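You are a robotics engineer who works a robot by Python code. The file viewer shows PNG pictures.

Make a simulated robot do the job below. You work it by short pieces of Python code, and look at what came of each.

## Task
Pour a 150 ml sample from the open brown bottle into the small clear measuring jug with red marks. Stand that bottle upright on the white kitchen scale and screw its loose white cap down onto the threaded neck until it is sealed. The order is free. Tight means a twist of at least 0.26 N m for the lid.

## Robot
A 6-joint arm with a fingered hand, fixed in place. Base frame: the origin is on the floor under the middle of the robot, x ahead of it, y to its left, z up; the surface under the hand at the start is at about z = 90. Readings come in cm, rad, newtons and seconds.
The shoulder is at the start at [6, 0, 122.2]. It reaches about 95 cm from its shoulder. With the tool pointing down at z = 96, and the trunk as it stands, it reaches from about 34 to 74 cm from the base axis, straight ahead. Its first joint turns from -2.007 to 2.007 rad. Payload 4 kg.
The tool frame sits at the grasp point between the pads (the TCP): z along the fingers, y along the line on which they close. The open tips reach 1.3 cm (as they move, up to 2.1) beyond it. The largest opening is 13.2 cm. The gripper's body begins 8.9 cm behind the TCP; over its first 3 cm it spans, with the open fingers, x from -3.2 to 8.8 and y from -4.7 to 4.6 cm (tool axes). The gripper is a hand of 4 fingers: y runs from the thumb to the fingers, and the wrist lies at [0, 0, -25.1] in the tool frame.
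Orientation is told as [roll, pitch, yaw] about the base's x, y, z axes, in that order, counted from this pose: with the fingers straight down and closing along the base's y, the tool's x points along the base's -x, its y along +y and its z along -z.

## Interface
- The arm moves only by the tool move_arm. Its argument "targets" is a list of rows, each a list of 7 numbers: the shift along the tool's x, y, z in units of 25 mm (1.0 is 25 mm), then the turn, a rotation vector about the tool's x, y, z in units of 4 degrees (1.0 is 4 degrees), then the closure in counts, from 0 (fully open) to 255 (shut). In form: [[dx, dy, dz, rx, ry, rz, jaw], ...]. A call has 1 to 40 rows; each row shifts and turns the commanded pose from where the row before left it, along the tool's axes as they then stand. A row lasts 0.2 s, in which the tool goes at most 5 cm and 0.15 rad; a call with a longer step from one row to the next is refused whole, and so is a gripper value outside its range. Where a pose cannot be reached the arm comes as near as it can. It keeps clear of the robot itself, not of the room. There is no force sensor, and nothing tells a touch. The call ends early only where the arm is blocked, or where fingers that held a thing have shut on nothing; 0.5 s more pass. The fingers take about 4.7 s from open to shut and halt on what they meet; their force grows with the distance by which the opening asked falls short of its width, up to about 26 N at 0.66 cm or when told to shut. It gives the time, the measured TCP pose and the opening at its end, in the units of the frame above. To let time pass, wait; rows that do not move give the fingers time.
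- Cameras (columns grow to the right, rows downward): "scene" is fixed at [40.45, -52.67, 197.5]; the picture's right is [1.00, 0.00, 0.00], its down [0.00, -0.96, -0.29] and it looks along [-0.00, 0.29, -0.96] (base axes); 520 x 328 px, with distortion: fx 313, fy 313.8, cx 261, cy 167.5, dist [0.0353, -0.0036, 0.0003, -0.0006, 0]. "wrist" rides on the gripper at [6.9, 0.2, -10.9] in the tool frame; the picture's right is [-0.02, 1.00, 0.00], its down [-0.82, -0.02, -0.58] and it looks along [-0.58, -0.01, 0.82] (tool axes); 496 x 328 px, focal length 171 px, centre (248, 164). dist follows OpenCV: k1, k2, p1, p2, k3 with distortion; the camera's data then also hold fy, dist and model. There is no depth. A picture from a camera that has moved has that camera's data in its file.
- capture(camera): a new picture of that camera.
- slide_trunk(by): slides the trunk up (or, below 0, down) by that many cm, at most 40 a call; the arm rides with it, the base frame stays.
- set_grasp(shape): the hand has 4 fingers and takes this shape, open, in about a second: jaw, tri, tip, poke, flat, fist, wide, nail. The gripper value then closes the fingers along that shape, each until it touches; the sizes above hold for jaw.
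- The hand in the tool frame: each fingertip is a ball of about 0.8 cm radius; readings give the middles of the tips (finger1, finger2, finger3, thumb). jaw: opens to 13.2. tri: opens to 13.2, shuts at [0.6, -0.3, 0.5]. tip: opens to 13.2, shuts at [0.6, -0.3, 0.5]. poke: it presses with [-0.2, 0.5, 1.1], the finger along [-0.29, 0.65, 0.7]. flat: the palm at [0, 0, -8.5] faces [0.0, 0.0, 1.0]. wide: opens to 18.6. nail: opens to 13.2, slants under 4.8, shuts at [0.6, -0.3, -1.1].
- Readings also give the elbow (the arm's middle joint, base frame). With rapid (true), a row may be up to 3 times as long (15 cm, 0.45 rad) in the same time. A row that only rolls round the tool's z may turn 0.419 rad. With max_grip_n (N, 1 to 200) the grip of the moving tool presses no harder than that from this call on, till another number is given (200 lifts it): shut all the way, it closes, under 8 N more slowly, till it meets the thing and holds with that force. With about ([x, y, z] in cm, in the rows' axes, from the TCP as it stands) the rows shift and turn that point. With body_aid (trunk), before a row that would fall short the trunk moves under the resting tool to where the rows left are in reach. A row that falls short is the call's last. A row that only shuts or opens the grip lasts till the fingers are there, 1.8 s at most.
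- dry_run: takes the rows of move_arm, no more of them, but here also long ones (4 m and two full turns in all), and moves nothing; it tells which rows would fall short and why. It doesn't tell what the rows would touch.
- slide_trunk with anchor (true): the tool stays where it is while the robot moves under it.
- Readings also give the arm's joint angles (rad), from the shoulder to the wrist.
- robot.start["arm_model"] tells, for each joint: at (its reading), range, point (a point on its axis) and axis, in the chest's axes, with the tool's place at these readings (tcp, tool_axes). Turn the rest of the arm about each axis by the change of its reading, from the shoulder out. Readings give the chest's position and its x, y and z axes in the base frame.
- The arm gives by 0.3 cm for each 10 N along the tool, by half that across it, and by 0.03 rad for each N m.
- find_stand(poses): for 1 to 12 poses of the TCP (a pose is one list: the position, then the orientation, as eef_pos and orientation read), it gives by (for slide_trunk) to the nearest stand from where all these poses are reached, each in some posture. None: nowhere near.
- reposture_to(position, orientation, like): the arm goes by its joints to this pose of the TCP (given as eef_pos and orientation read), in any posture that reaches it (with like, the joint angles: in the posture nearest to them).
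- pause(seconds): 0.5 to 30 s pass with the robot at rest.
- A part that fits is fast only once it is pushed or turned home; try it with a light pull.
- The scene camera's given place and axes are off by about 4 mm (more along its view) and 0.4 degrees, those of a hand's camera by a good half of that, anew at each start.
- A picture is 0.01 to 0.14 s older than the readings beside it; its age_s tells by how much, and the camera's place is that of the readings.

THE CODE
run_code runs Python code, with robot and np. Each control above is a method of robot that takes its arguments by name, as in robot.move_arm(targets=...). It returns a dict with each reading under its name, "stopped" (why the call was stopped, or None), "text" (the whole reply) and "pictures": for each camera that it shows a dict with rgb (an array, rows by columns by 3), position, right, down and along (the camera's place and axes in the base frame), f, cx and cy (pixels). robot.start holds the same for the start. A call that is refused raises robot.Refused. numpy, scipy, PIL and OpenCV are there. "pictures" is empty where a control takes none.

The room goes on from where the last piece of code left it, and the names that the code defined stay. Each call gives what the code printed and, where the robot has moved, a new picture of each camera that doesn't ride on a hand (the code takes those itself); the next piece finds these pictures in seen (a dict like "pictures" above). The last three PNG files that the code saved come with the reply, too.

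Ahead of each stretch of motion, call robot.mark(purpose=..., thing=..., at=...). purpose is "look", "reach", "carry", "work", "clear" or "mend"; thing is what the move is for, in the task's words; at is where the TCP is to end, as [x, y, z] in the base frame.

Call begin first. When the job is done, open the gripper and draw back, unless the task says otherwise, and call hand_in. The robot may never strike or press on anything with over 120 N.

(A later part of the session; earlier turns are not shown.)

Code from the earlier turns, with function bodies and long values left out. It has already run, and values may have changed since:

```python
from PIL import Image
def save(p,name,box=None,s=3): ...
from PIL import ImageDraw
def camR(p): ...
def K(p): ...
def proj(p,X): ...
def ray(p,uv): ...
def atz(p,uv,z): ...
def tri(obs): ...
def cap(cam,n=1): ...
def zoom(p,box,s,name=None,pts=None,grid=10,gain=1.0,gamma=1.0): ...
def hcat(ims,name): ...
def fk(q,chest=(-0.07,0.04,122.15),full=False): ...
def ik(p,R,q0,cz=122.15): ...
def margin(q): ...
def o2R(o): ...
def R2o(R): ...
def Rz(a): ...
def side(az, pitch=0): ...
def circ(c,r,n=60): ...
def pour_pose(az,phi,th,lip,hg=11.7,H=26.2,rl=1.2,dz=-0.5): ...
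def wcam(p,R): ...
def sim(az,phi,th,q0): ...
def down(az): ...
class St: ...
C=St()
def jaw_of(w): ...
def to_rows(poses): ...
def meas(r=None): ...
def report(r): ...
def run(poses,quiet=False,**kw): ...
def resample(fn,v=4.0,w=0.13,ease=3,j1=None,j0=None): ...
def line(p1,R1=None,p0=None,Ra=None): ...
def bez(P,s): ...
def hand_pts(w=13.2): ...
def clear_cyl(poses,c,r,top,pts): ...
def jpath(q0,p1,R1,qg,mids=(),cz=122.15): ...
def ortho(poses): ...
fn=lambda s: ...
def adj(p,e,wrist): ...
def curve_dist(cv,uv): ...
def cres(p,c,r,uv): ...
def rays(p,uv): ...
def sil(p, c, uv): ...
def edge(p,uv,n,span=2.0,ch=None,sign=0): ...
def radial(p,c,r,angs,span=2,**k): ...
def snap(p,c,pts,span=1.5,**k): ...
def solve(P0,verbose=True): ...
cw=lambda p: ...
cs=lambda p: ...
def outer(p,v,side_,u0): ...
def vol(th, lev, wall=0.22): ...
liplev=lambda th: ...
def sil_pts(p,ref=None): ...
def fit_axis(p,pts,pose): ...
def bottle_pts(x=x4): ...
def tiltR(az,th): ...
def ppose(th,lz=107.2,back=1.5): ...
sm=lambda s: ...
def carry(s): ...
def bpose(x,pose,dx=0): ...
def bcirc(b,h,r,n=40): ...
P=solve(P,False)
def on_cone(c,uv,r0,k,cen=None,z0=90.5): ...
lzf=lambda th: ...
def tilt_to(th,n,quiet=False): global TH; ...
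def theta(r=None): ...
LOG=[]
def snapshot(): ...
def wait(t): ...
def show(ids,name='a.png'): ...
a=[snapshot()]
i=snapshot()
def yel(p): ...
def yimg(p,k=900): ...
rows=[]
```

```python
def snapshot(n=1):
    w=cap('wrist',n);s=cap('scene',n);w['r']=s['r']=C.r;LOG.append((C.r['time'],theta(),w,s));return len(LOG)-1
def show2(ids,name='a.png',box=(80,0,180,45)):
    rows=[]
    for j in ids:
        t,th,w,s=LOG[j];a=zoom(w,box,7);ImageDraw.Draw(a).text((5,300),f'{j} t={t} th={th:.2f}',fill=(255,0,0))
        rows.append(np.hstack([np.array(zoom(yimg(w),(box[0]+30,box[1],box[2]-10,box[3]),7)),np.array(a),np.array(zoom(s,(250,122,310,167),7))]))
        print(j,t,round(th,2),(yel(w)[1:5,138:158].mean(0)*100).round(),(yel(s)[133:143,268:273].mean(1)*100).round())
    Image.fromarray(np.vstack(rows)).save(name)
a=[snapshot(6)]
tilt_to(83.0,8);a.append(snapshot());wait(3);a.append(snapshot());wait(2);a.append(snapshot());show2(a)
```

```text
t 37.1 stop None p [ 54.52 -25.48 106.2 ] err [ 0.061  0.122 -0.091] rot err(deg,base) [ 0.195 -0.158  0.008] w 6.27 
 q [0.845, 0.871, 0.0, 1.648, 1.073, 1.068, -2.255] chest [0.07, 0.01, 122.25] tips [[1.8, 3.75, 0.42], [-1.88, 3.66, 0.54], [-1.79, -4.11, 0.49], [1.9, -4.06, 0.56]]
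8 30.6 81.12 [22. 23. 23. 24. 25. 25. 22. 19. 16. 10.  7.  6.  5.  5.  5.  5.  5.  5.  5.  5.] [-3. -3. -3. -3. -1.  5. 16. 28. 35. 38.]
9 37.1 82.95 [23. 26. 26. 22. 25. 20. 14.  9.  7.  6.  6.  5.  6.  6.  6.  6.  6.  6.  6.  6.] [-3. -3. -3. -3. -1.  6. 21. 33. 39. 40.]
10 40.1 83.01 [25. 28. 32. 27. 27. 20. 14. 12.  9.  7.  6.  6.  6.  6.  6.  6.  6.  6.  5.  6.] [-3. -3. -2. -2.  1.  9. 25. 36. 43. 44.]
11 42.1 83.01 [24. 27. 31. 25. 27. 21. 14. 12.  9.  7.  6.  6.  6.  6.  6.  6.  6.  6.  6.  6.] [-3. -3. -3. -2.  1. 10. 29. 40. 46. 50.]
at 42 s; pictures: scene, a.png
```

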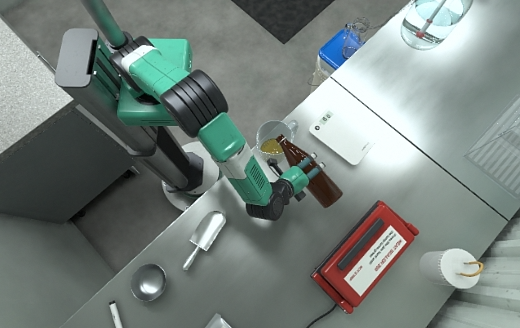

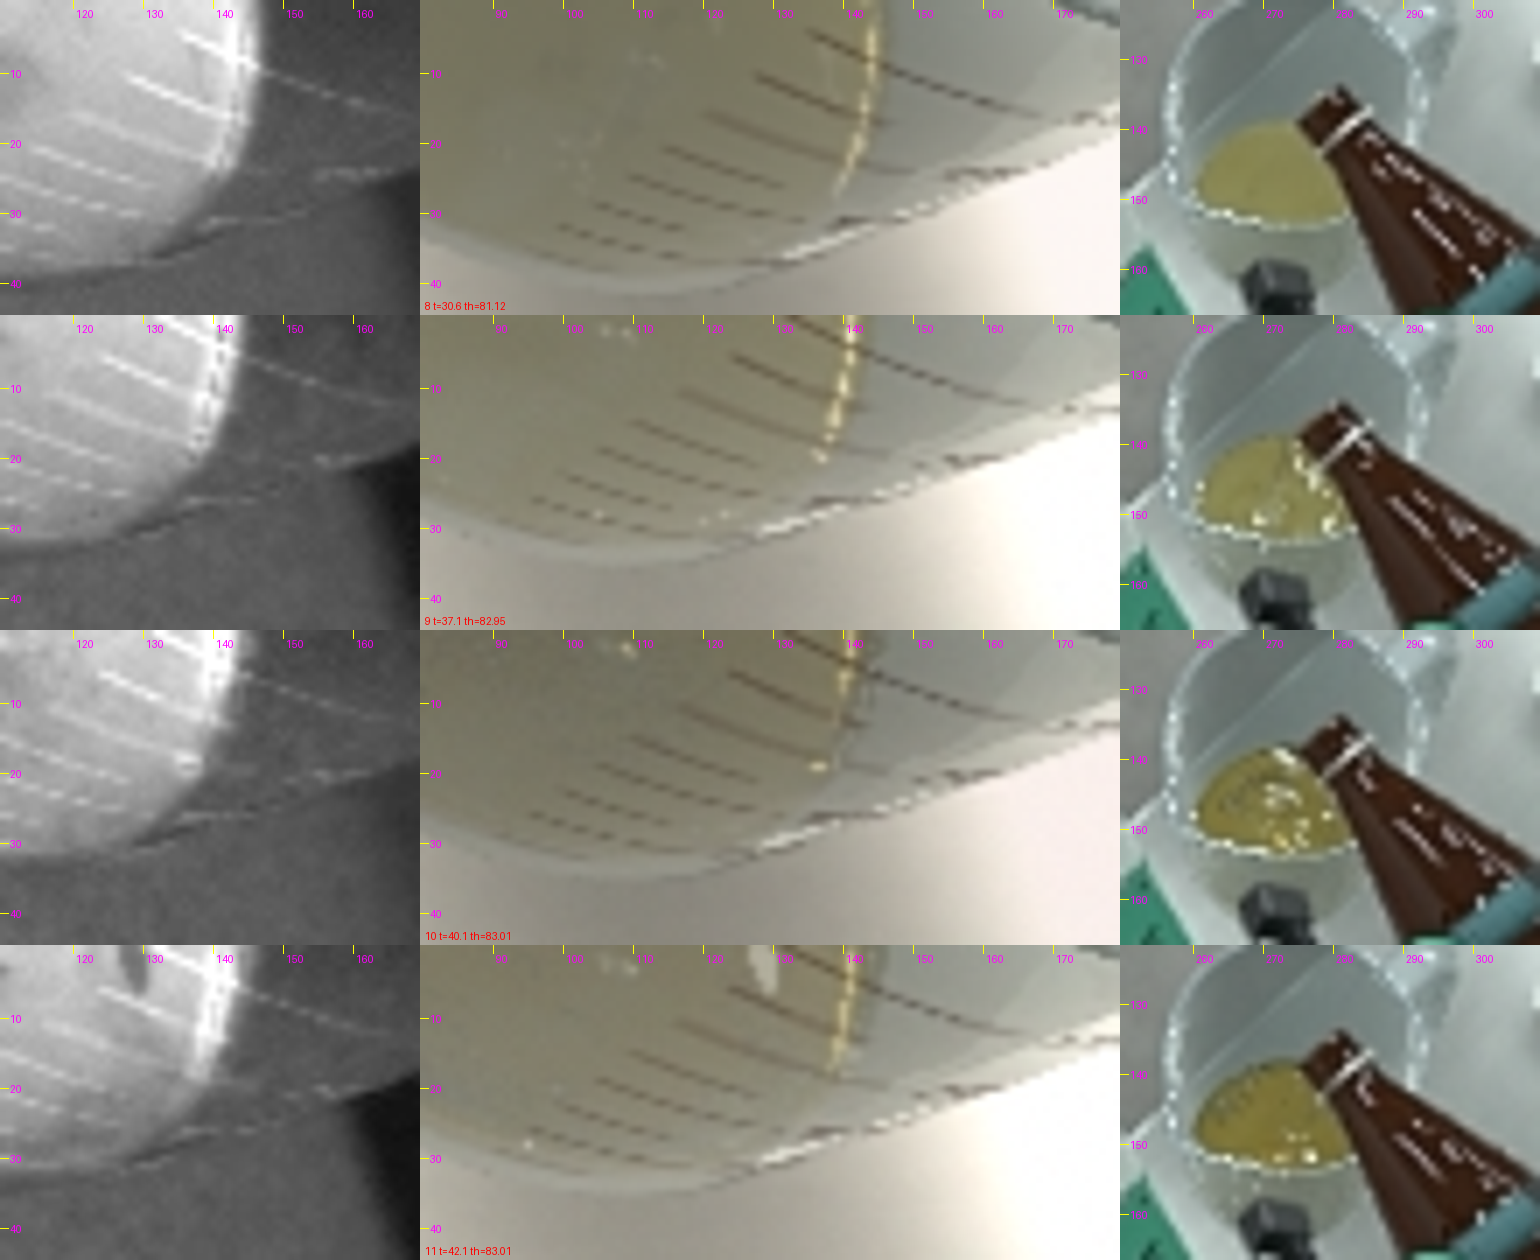

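```python
i=snapshot(12)
t,th,w,s=LOG[i]
def stretch(p,box,k=5):
    a=p['rgb'].astype(float);sub=a[box[1]:box[3],box[0]:box[2]];m=np.median(sub.reshape(-1,3),0);return np.clip((a-m)*k+128,0,255).astype(np.uint8)
box=(60,0,170,42)
c=cw(w);zi,ri=P['jin']
im1=zoom(stretch(w,box),box,14)
im2=zoom(w,box,14,pts=np.vstack([proj(c,circ([*P['jug'],zi+h],ri+.065*h,200)) for h in(0,1,2)]))
Image.fromarray(np.vstack([np.array(im1),np.array(im2)])).save('a.png')
box=(252,128,292,168)
hcat([zoom(s,box,18),zoom(s,box,18,pts=np.vstack([proj(cs(s),circ([*P['jug'],zi+h],ri+.065*h,60)) for h in(0,1,2)]))],'b.png')
zoom(w,(170,0,320,200),6,'c.png',gamma=.6,gain=1.8)
print(w['rgb'][1:5,136:154].mean(0).T.round(),(yel(w)[1:5,136:154].mean(0)*100).round(1))
```

```text
[[114. 116. 114. 116. 128. 168. 136. 116. 115. 114. 116. 128. 131. 131. 132. 132. 134. 134.]
 [107. 108. 107. 108. 117. 156. 127. 112. 114. 114. 116. 129. 133. 133. 134. 135. 136. 137.]
 [ 86.  87.  84.  82.  84. 119.  95.  89.  98. 101. 104. 118. 123. 124. 125. 126. 127. 128.]] [22.9 22.7 24.2 27.2 32.2 26.8 27.7 21.5 14.6 11.7 10.3  7.9  6.6  6.1  5.8  5.8  5.8  5.7]
at 45 s; pictures: a.png, b.png, c.png
```

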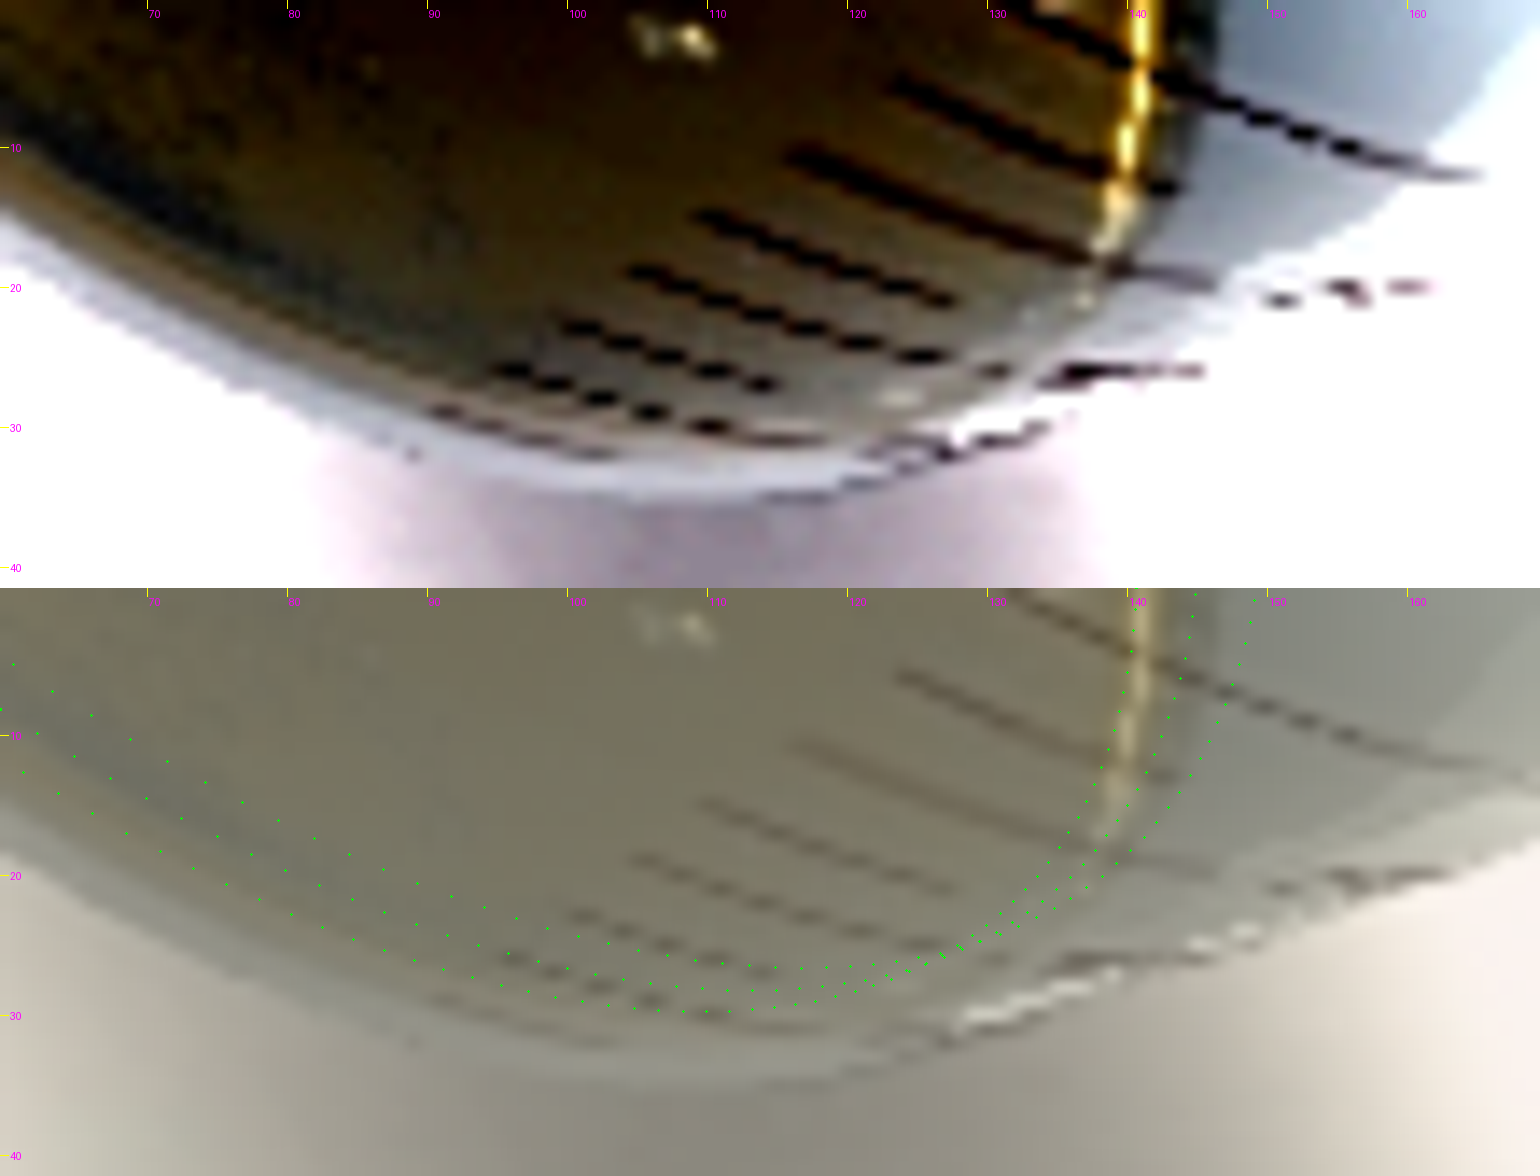

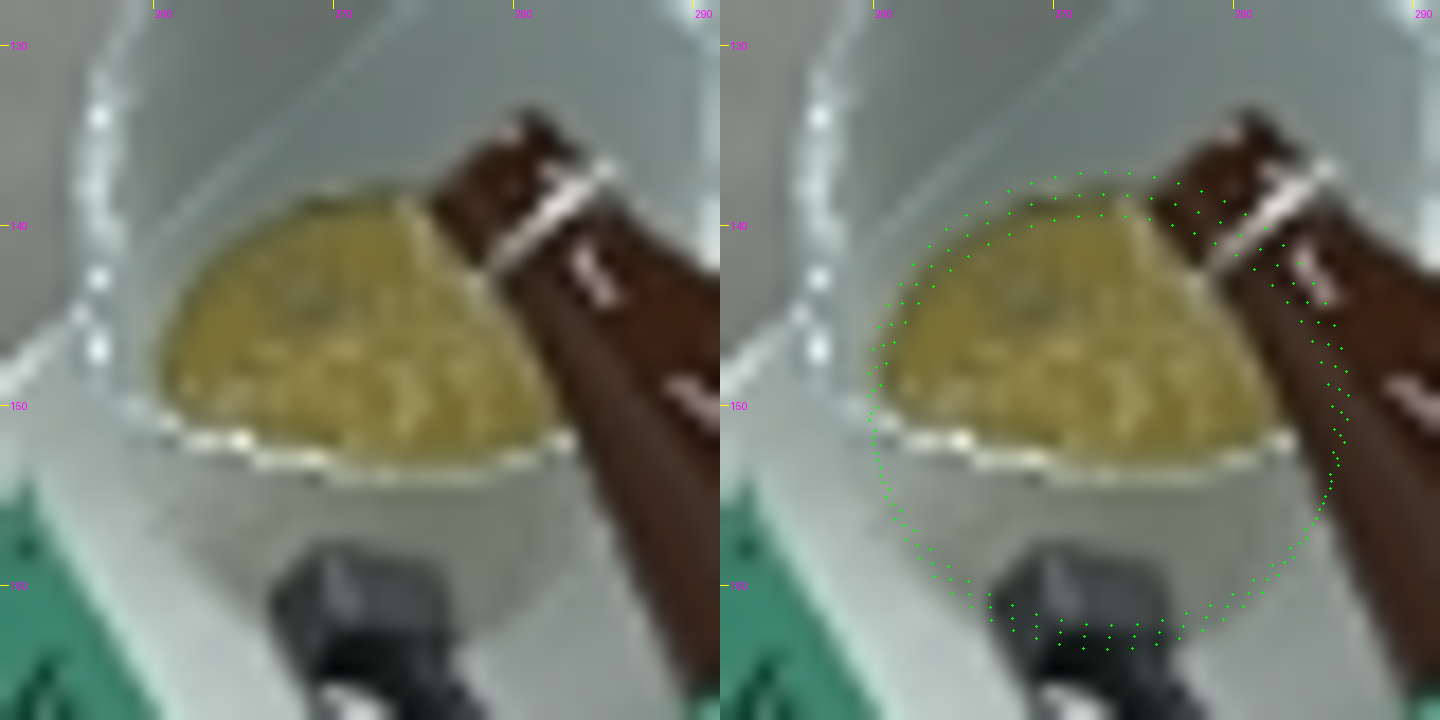

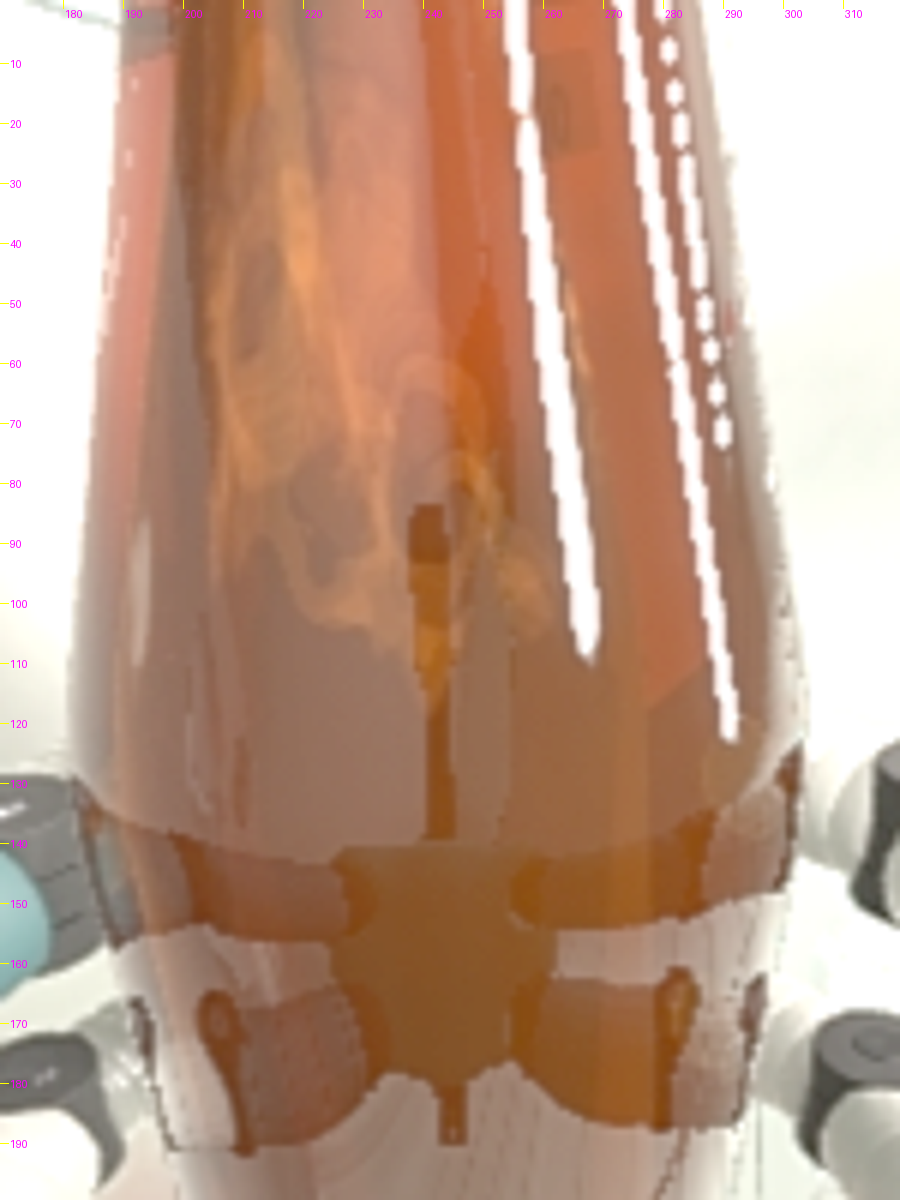

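```python
def prof_r(w,rows=(0,4),u=(130,160)):
    print('u',np.arange(*u));print(' G',w['rgb'][rows[0]:rows[1],u[0]:u[1],1].mean(0).round().astype(int));print(' Y',(yel(w)[rows[0]:rows[1],u[0]:u[1]].mean(0)*100).round().astype(int))
def look(i,box=(50,0,160,42)):
    t,th,w,s=LOG[i];c=cw(w);prof_r(w)
    im1=zoom(stretch(w,box,4),box,14);im2=zoom(w,box,14,pts=np.vstack([proj(c,circ([*P['jug'],zi+h],ri+.065*h,200)) for h in(0,1,2)]))
    Image.fromarray(np.vstack([np.array(im1),np.array(im2)])).save('a.png');b=(252,128,292,168)
    hcat([zoom(s,b,18),zoom(s,b,18,pts=np.vstack([proj(cs(s),circ([*P['jug'],zi+h],ri+.065*h,60)) for h in(0,1,2)]))],'b.png')
    print('scene',s['rgb'][133:143,270:274].mean(1).T.round())
i=snapshot(4);prof_r(LOG[i][2])
tilt_to(84.3,6);wait(5);i=snapshot(12);print(theta());look(i)
```

```text
u [130 131 132 133 134 135 136 137 138 139 140 141 142 143 144 145 146 147 148 149 150 151 152 153 154 155 156 157 158 159]
 G [114 113 108 106 107 108 107 108 107 111 122 156 125 109 113 120 118 124 133 134 135 136 136 137 138 140 141 143 144 145]
 Y [22 22 23 23 23 23 24 23 24 26 28 24 24 19 13 11 10  9  7  6  6  6  6  6  5  5  6  5  5  5]
t 48.4 stop None p [ 54.65 -25.52 106.47] err [ 0.179  0.097 -0.052] rot err(deg,base) [0.32  0.021 0.076] w 6.27 
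 q [0.845, 0.859, 0.0, 1.662, 1.084, 1.056, -2.279] chest [0.05, 0.02, 122.25] tips [[1.8, 3.75, 0.42], [-1.88, 3.66, 0.54], [-1.79, -4.11, 0.49], [1.9, -4.06, 0.56]]
84.04123893063945
u [130 131 132 133 134 135 136 137 138 139 140 141 142 143 144 145 146 147 148 149 150 151 152 153 154 155 156 157 158 159]
 G [118 119 118 119 121 123 121 115 117 121 123 122 116 116 118 126 128 130 135 138 140 141 142 143 144 145 146 147 148 150]
 Y [16 16 15 15 14 14 14 16 18 19 19 17 15 13 11 10  9  9  8  7  6  6  6  6  6  6  6  6  6  6]
scene [[107. 107. 108. 111. 112. 109. 127. 150. 142. 124.]
 [120. 120. 120. 122. 117. 106. 117. 136. 126. 106.]
 [117. 117. 115. 112.  98.  76.  76.  86.  70.  50.]]
at 54 s; pictures: scene, a.png, b.png
```

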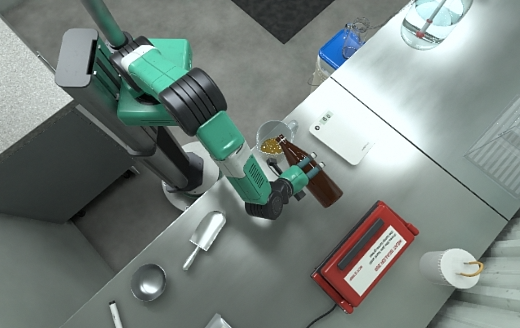

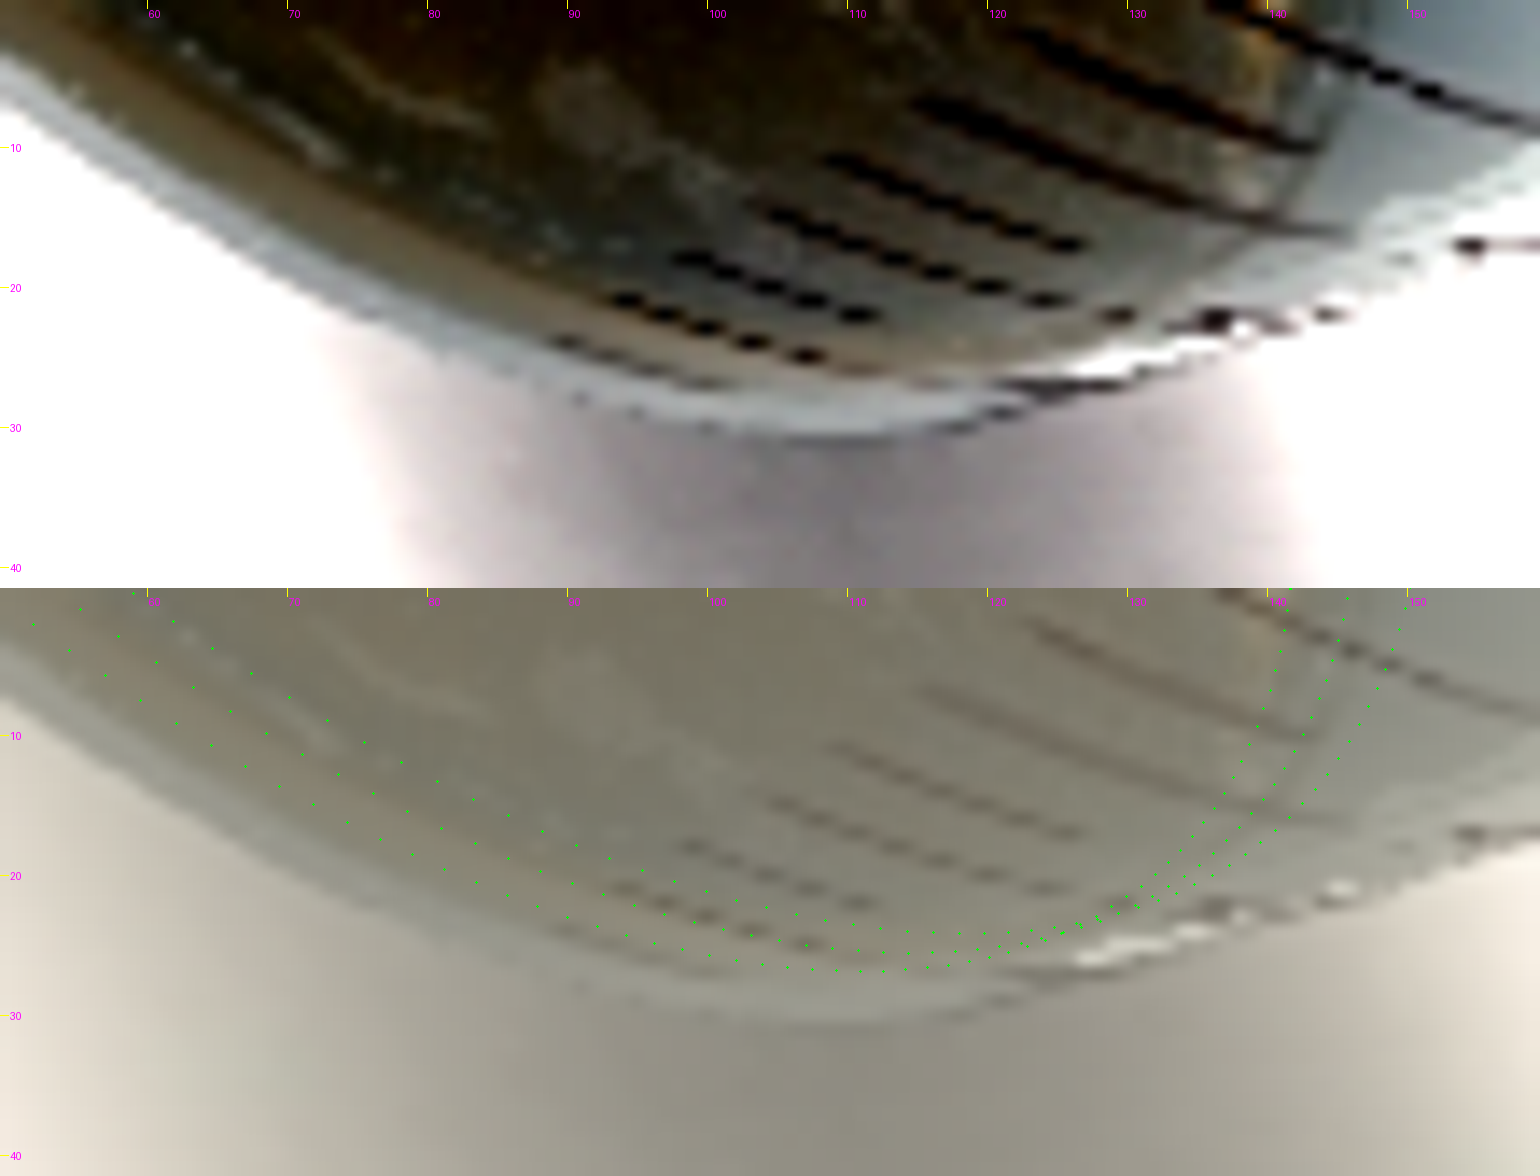

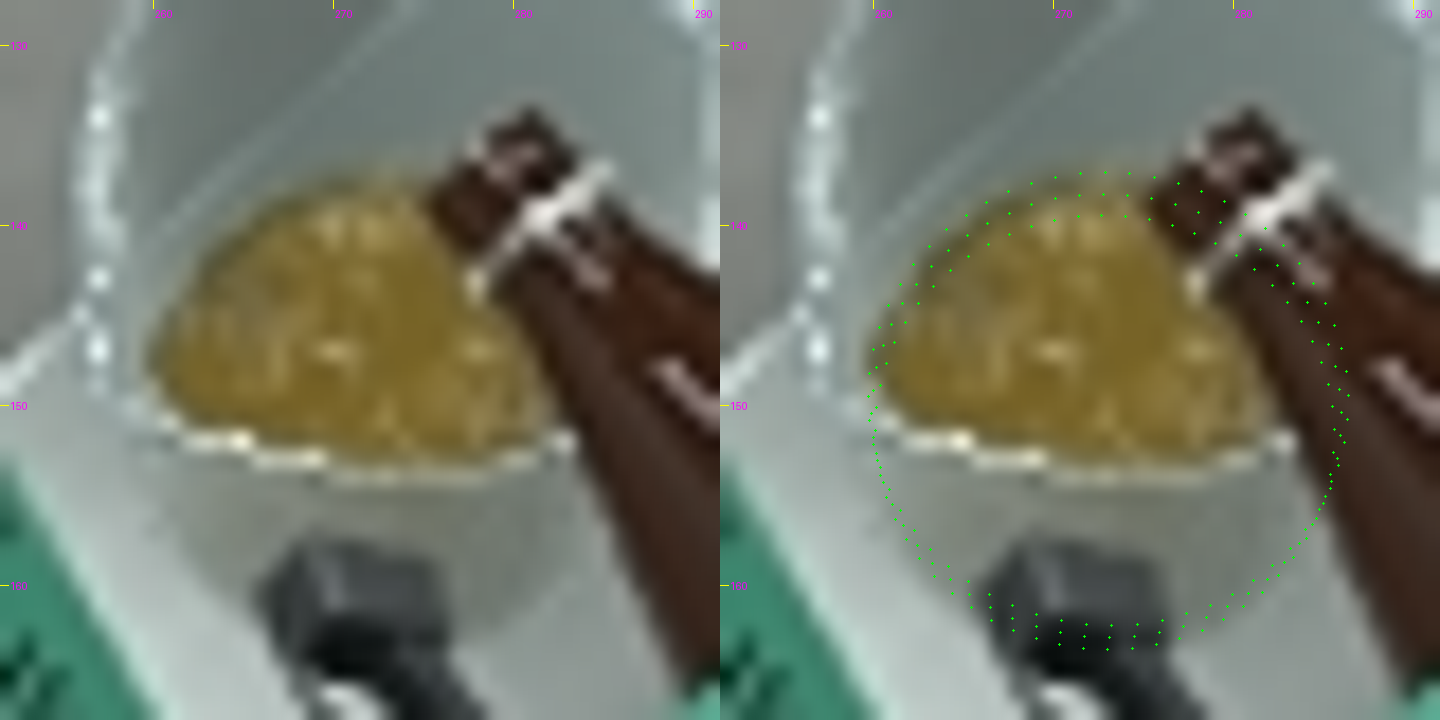

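```python
wait(1.5);i=snapshot(12);print(theta(),C.r['time']);look(i)
```

```text
84.04123893063945 57.5
u [130 131 132 133 134 135 136 137 138 139 140 141 142 143 144 145 146 147 148 149 150 151 152 153 154 155 156 157 158 159]
 G [121 118 116 117 118 122 118 112 113 117 129 136 114 108 108 119 126 126 130 136 139 141 142 143 144 145 146 147 148 149]
 Y [19 19 20 20 19 19 20 21 23 25 27 26 25 20 17 14 12 12 10  8  7  7  6  6  6  6  6  6  6  6]
scene [[107. 107. 108. 112. 107.  95. 113. 120. 122. 135.]
 [120. 120. 120. 122. 112.  90. 100. 101. 101. 114.]
 [117. 117. 116. 114.  93.  58.  54.  48.  46.  60.]]
at 58 s; pictures: scene, a.png, b.png
```

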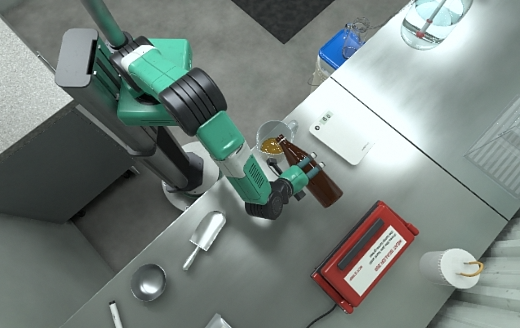

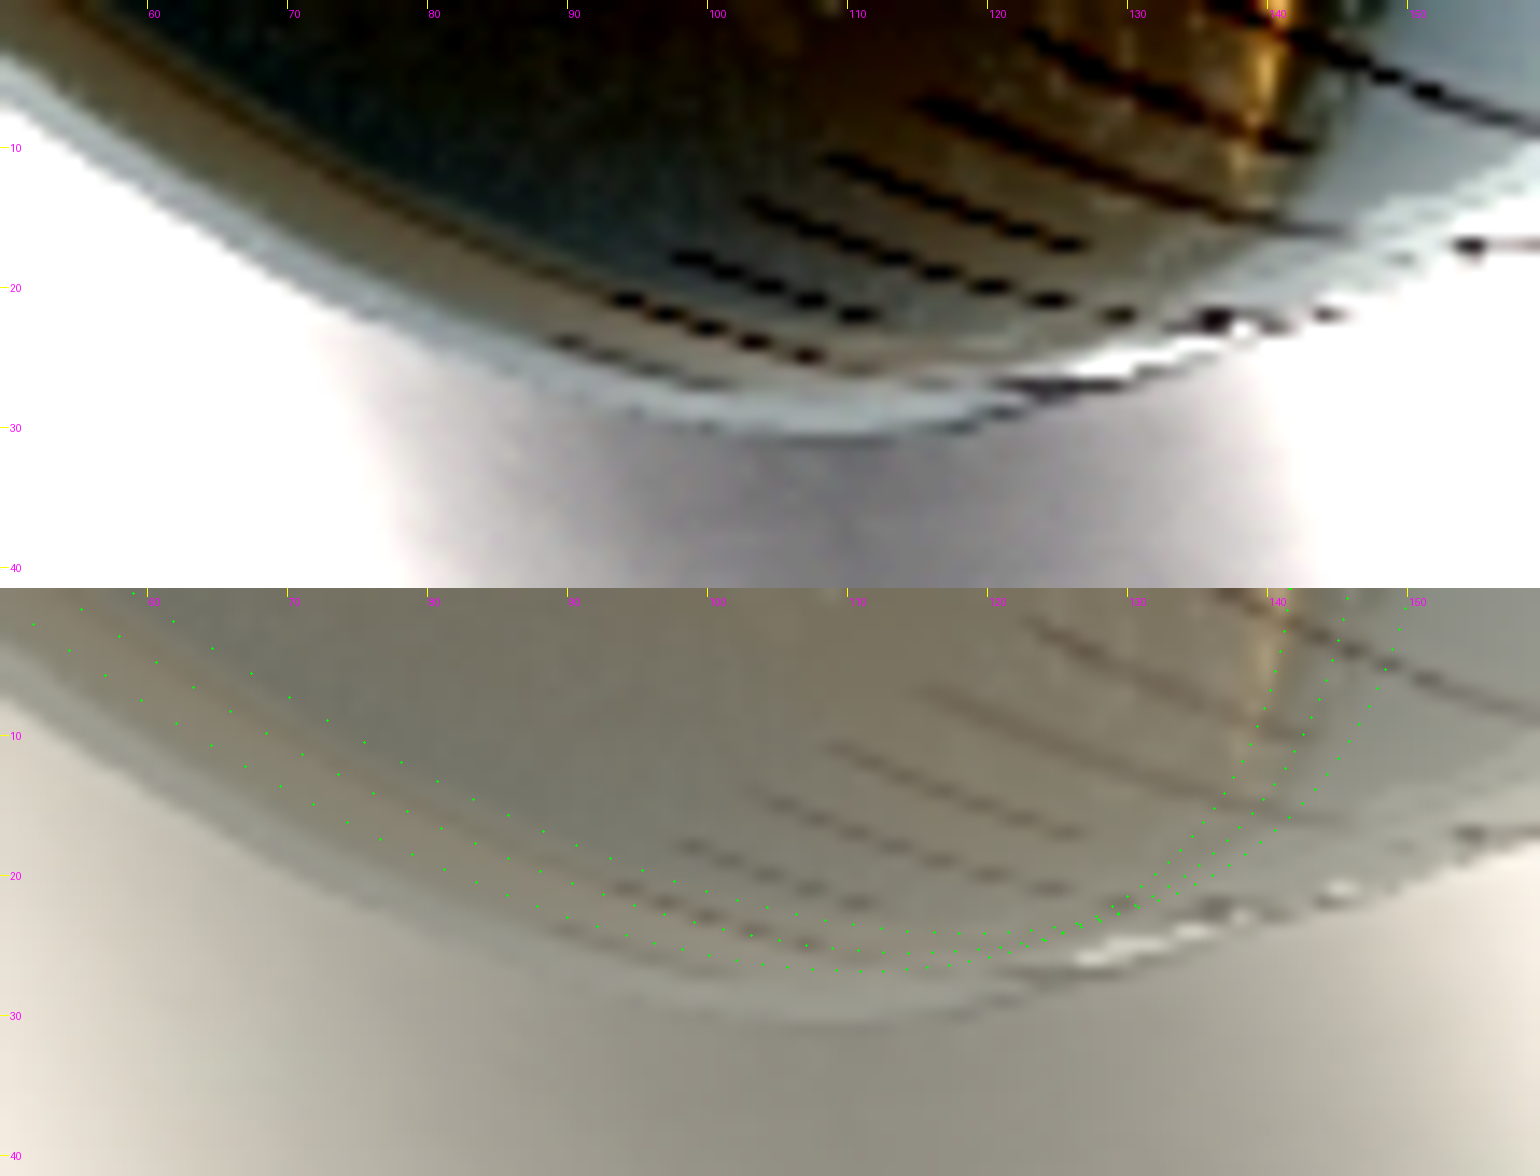

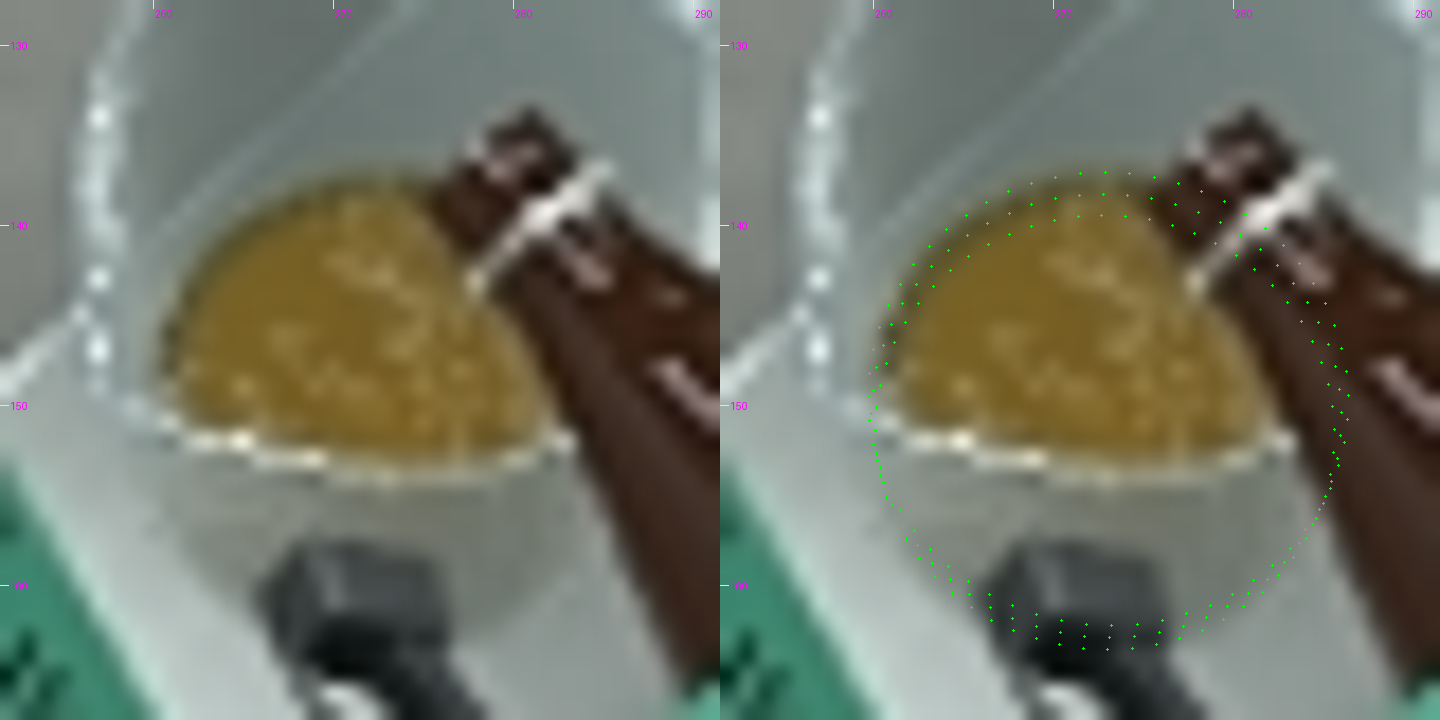

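```python
def thq(r=None): return np.degrees(np.arccos(fk(np.array((r or C.r)['joint angles']))[1][2,0]))
print([(round(l[1],2),round(thq(l[2]['r']),2)) for l in LOG])
tilt_to(84.95,4);print(theta(),thq())
wait(2.0);print(theta(),thq());i=snapshot(4);prof_r(LOG[i][2])
if theta()<84.95:
    wait(3.0);i=snapshot(12);print(theta(),thq())
look(i)
```

```text
[(np.float64(79.4), np.float64(79.48)), (np.float64(79.51), np.float64(79.42)), (np.float64(79.51), np.float64(79.42)), (np.float64(81.12), np.float64(81.21)), (np.float64(81.12), np.float64(81.16)), (np.float64(81.12), np.float64(81.16)), (np.float64(81.12), np.float64(81.16)), (np.float64(81.12), np.float64(81.16)), (np.float64(81.12), np.float64(81.16)), (np.float64(82.95), np.float64(82.88)), (np.float64(83.01), np.float64(82.88)), (np.float64(83.01), np.float64(82.88)), (np.float64(83.01), np.float64(82.88)), (np.float64(83.01), np.float64(82.88)), (np.float64(84.04), np.float64(84.09)), (np.float64(84.04), np.float64(84.15))]
t 61.2 stop None p [ 54.66 -25.54 106.64] err [ 0.185  0.082 -0.035] rot err(deg,base) [ 0.234 -0.201  0.126] w 6.27 
 q [0.845, 0.853, 0.0, 1.67, 1.093, 1.049, -2.295] chest [0.06, 0.01, 122.25] tips [[1.8, 3.75, 0.42], [-1.88, 3.66, 0.54], [-1.79, -4.11, 0.49], [1.9, -4.06, 0.56]]
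84.90067562333567 84.92572530685621
85.01526718236184 85.01138548250672
u [130 131 132 133 134 135 136 137 138 139 140 141 142 143 144 145 146 147 148 149 150 151 152 153 154 155 156 157 158 159]
 G [114 115 116 117 118 118 120 122 126 124 130 124 118 119 124 122 122 123 128 136 140 142 143 144 145 146 147 148 149 150]
 Y [19 19 19 18 18 17 17 17 17 19 18 17 14 12 10 11 10 10  9  8  7  6  6  6  6  6  7  6  6  6]
u [130 131 132 133 134 135 136 137 138 139 140 141 142 143 144 145 146 147 148 149 150 151 152 153 154 155 156 157 158 159]
 G [114 115 116 117 118 118 120 122 126 124 130 124 118 119 124 122 122 123 128 136 140 142 143 144 145 146 147 148 149 150]
 Y [19 19 19 18 18 17 17 17 17 19 18 17 14 12 10 11 10 10  9  8  7  6  6  6  6  6  7  6  6  6]
scene [[107. 108. 108. 110. 102.  83. 112. 116. 120. 121.]
 [120. 120. 120. 121. 107.  78.  96.  94.  96.  98.]
 [117. 117. 116. 114.  92.  49.  53.  42.  42.  45.]]
at 63 s; pictures: scene, a.png, b.png
```

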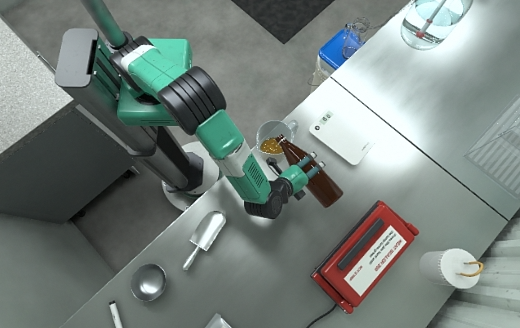

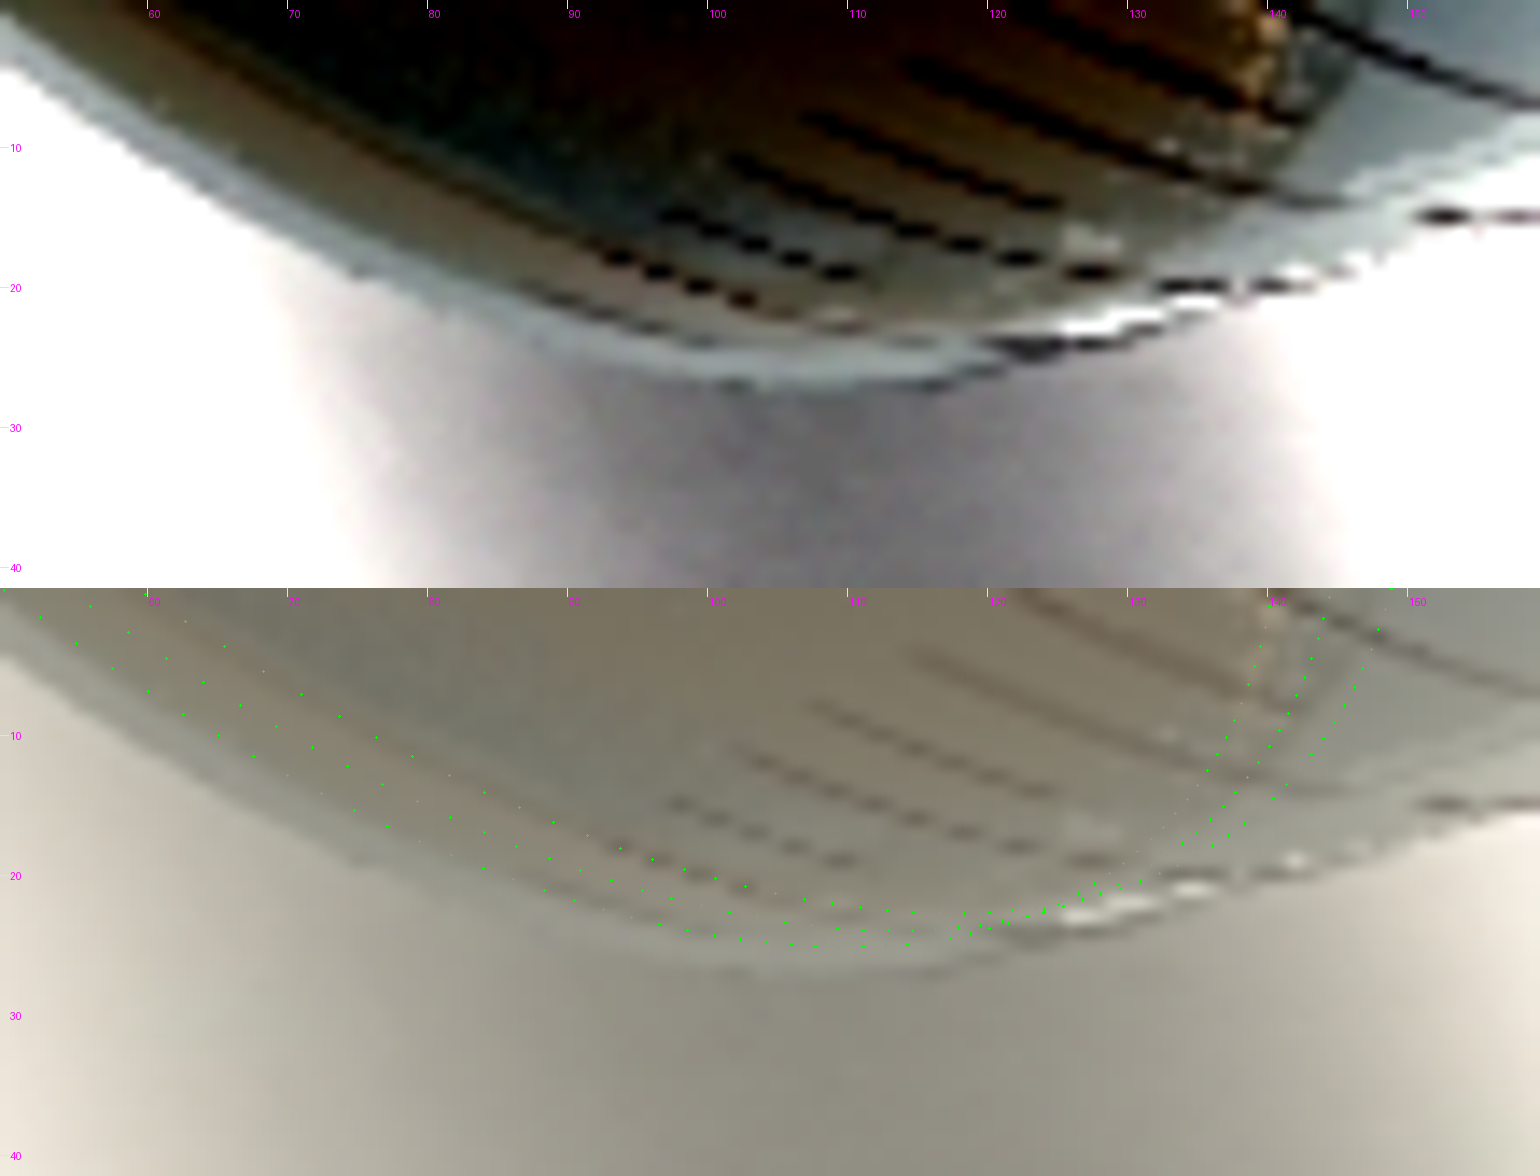

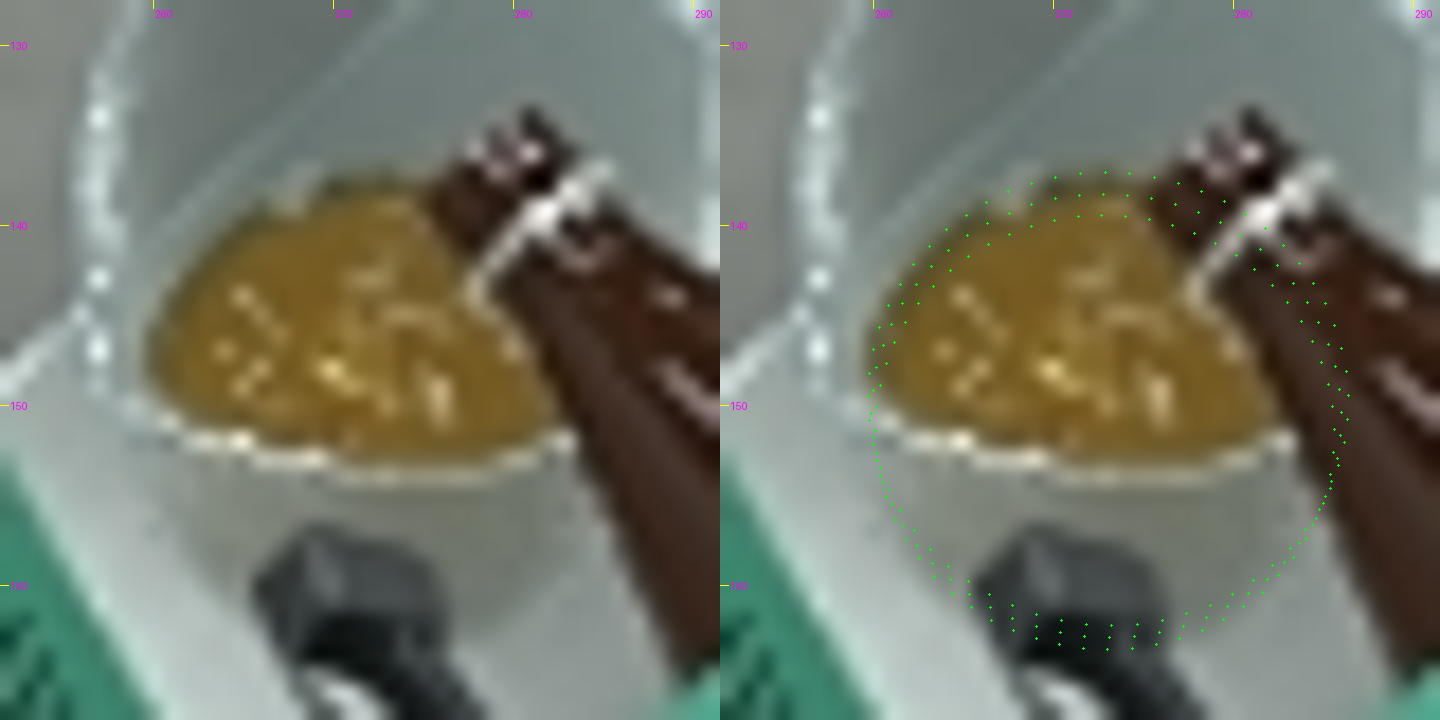

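```python
wait(1.5);i=snapshot(2);prof_r(LOG[i][2]);print(C.r['time'])
tilt_to(62,14)
wait(2.0)
W8=cap('wrist',10);W8['r']=C.r;S8=cap('scene',8);S8['r']=C.r
save(W8,'a.png');box=(40,0,190,115);zoom(stretch(W8,box,3),box,10,'b.png');zoom(S8,(235,100,335,200),9,'c.png')
```

```text
u [130 131 132 133 134 135 136 137 138 139 140 141 142 143 144 145 146 147 148 149 150 151 152 153 154 155 156 157 158 159]
 G [110 119 124 125 124 127 122 120 131 127 122 114 109 110 115 116 122 121 120 132 136 138 140 140 141 142 142 144 144 145]
 Y [18 16 15 15 15 15 15 15 16 18 19 17 14 12 11 11 10 10 10  8  7  6  7  7  7  7  7  6  6  6]
67.1
t 70.2 stop None p [ 53.75 -24.6  105.09] err [0.093 0.047 0.036] rot err(deg,base) [-0.14  -0.073  0.113] w 6.26 
 q [0.845, 1.005, 0.0, 1.44, 0.929, 1.311, -1.866] chest [0.06, 0.02, 122.25] tips [[1.8, 3.75, 0.42], [-1.88, 3.66, 0.54], [-1.79, -4.11, 0.49], [1.9, -4.06, 0.56]]
at 72 s; pictures: scene, a.png, b.png, c.png
```

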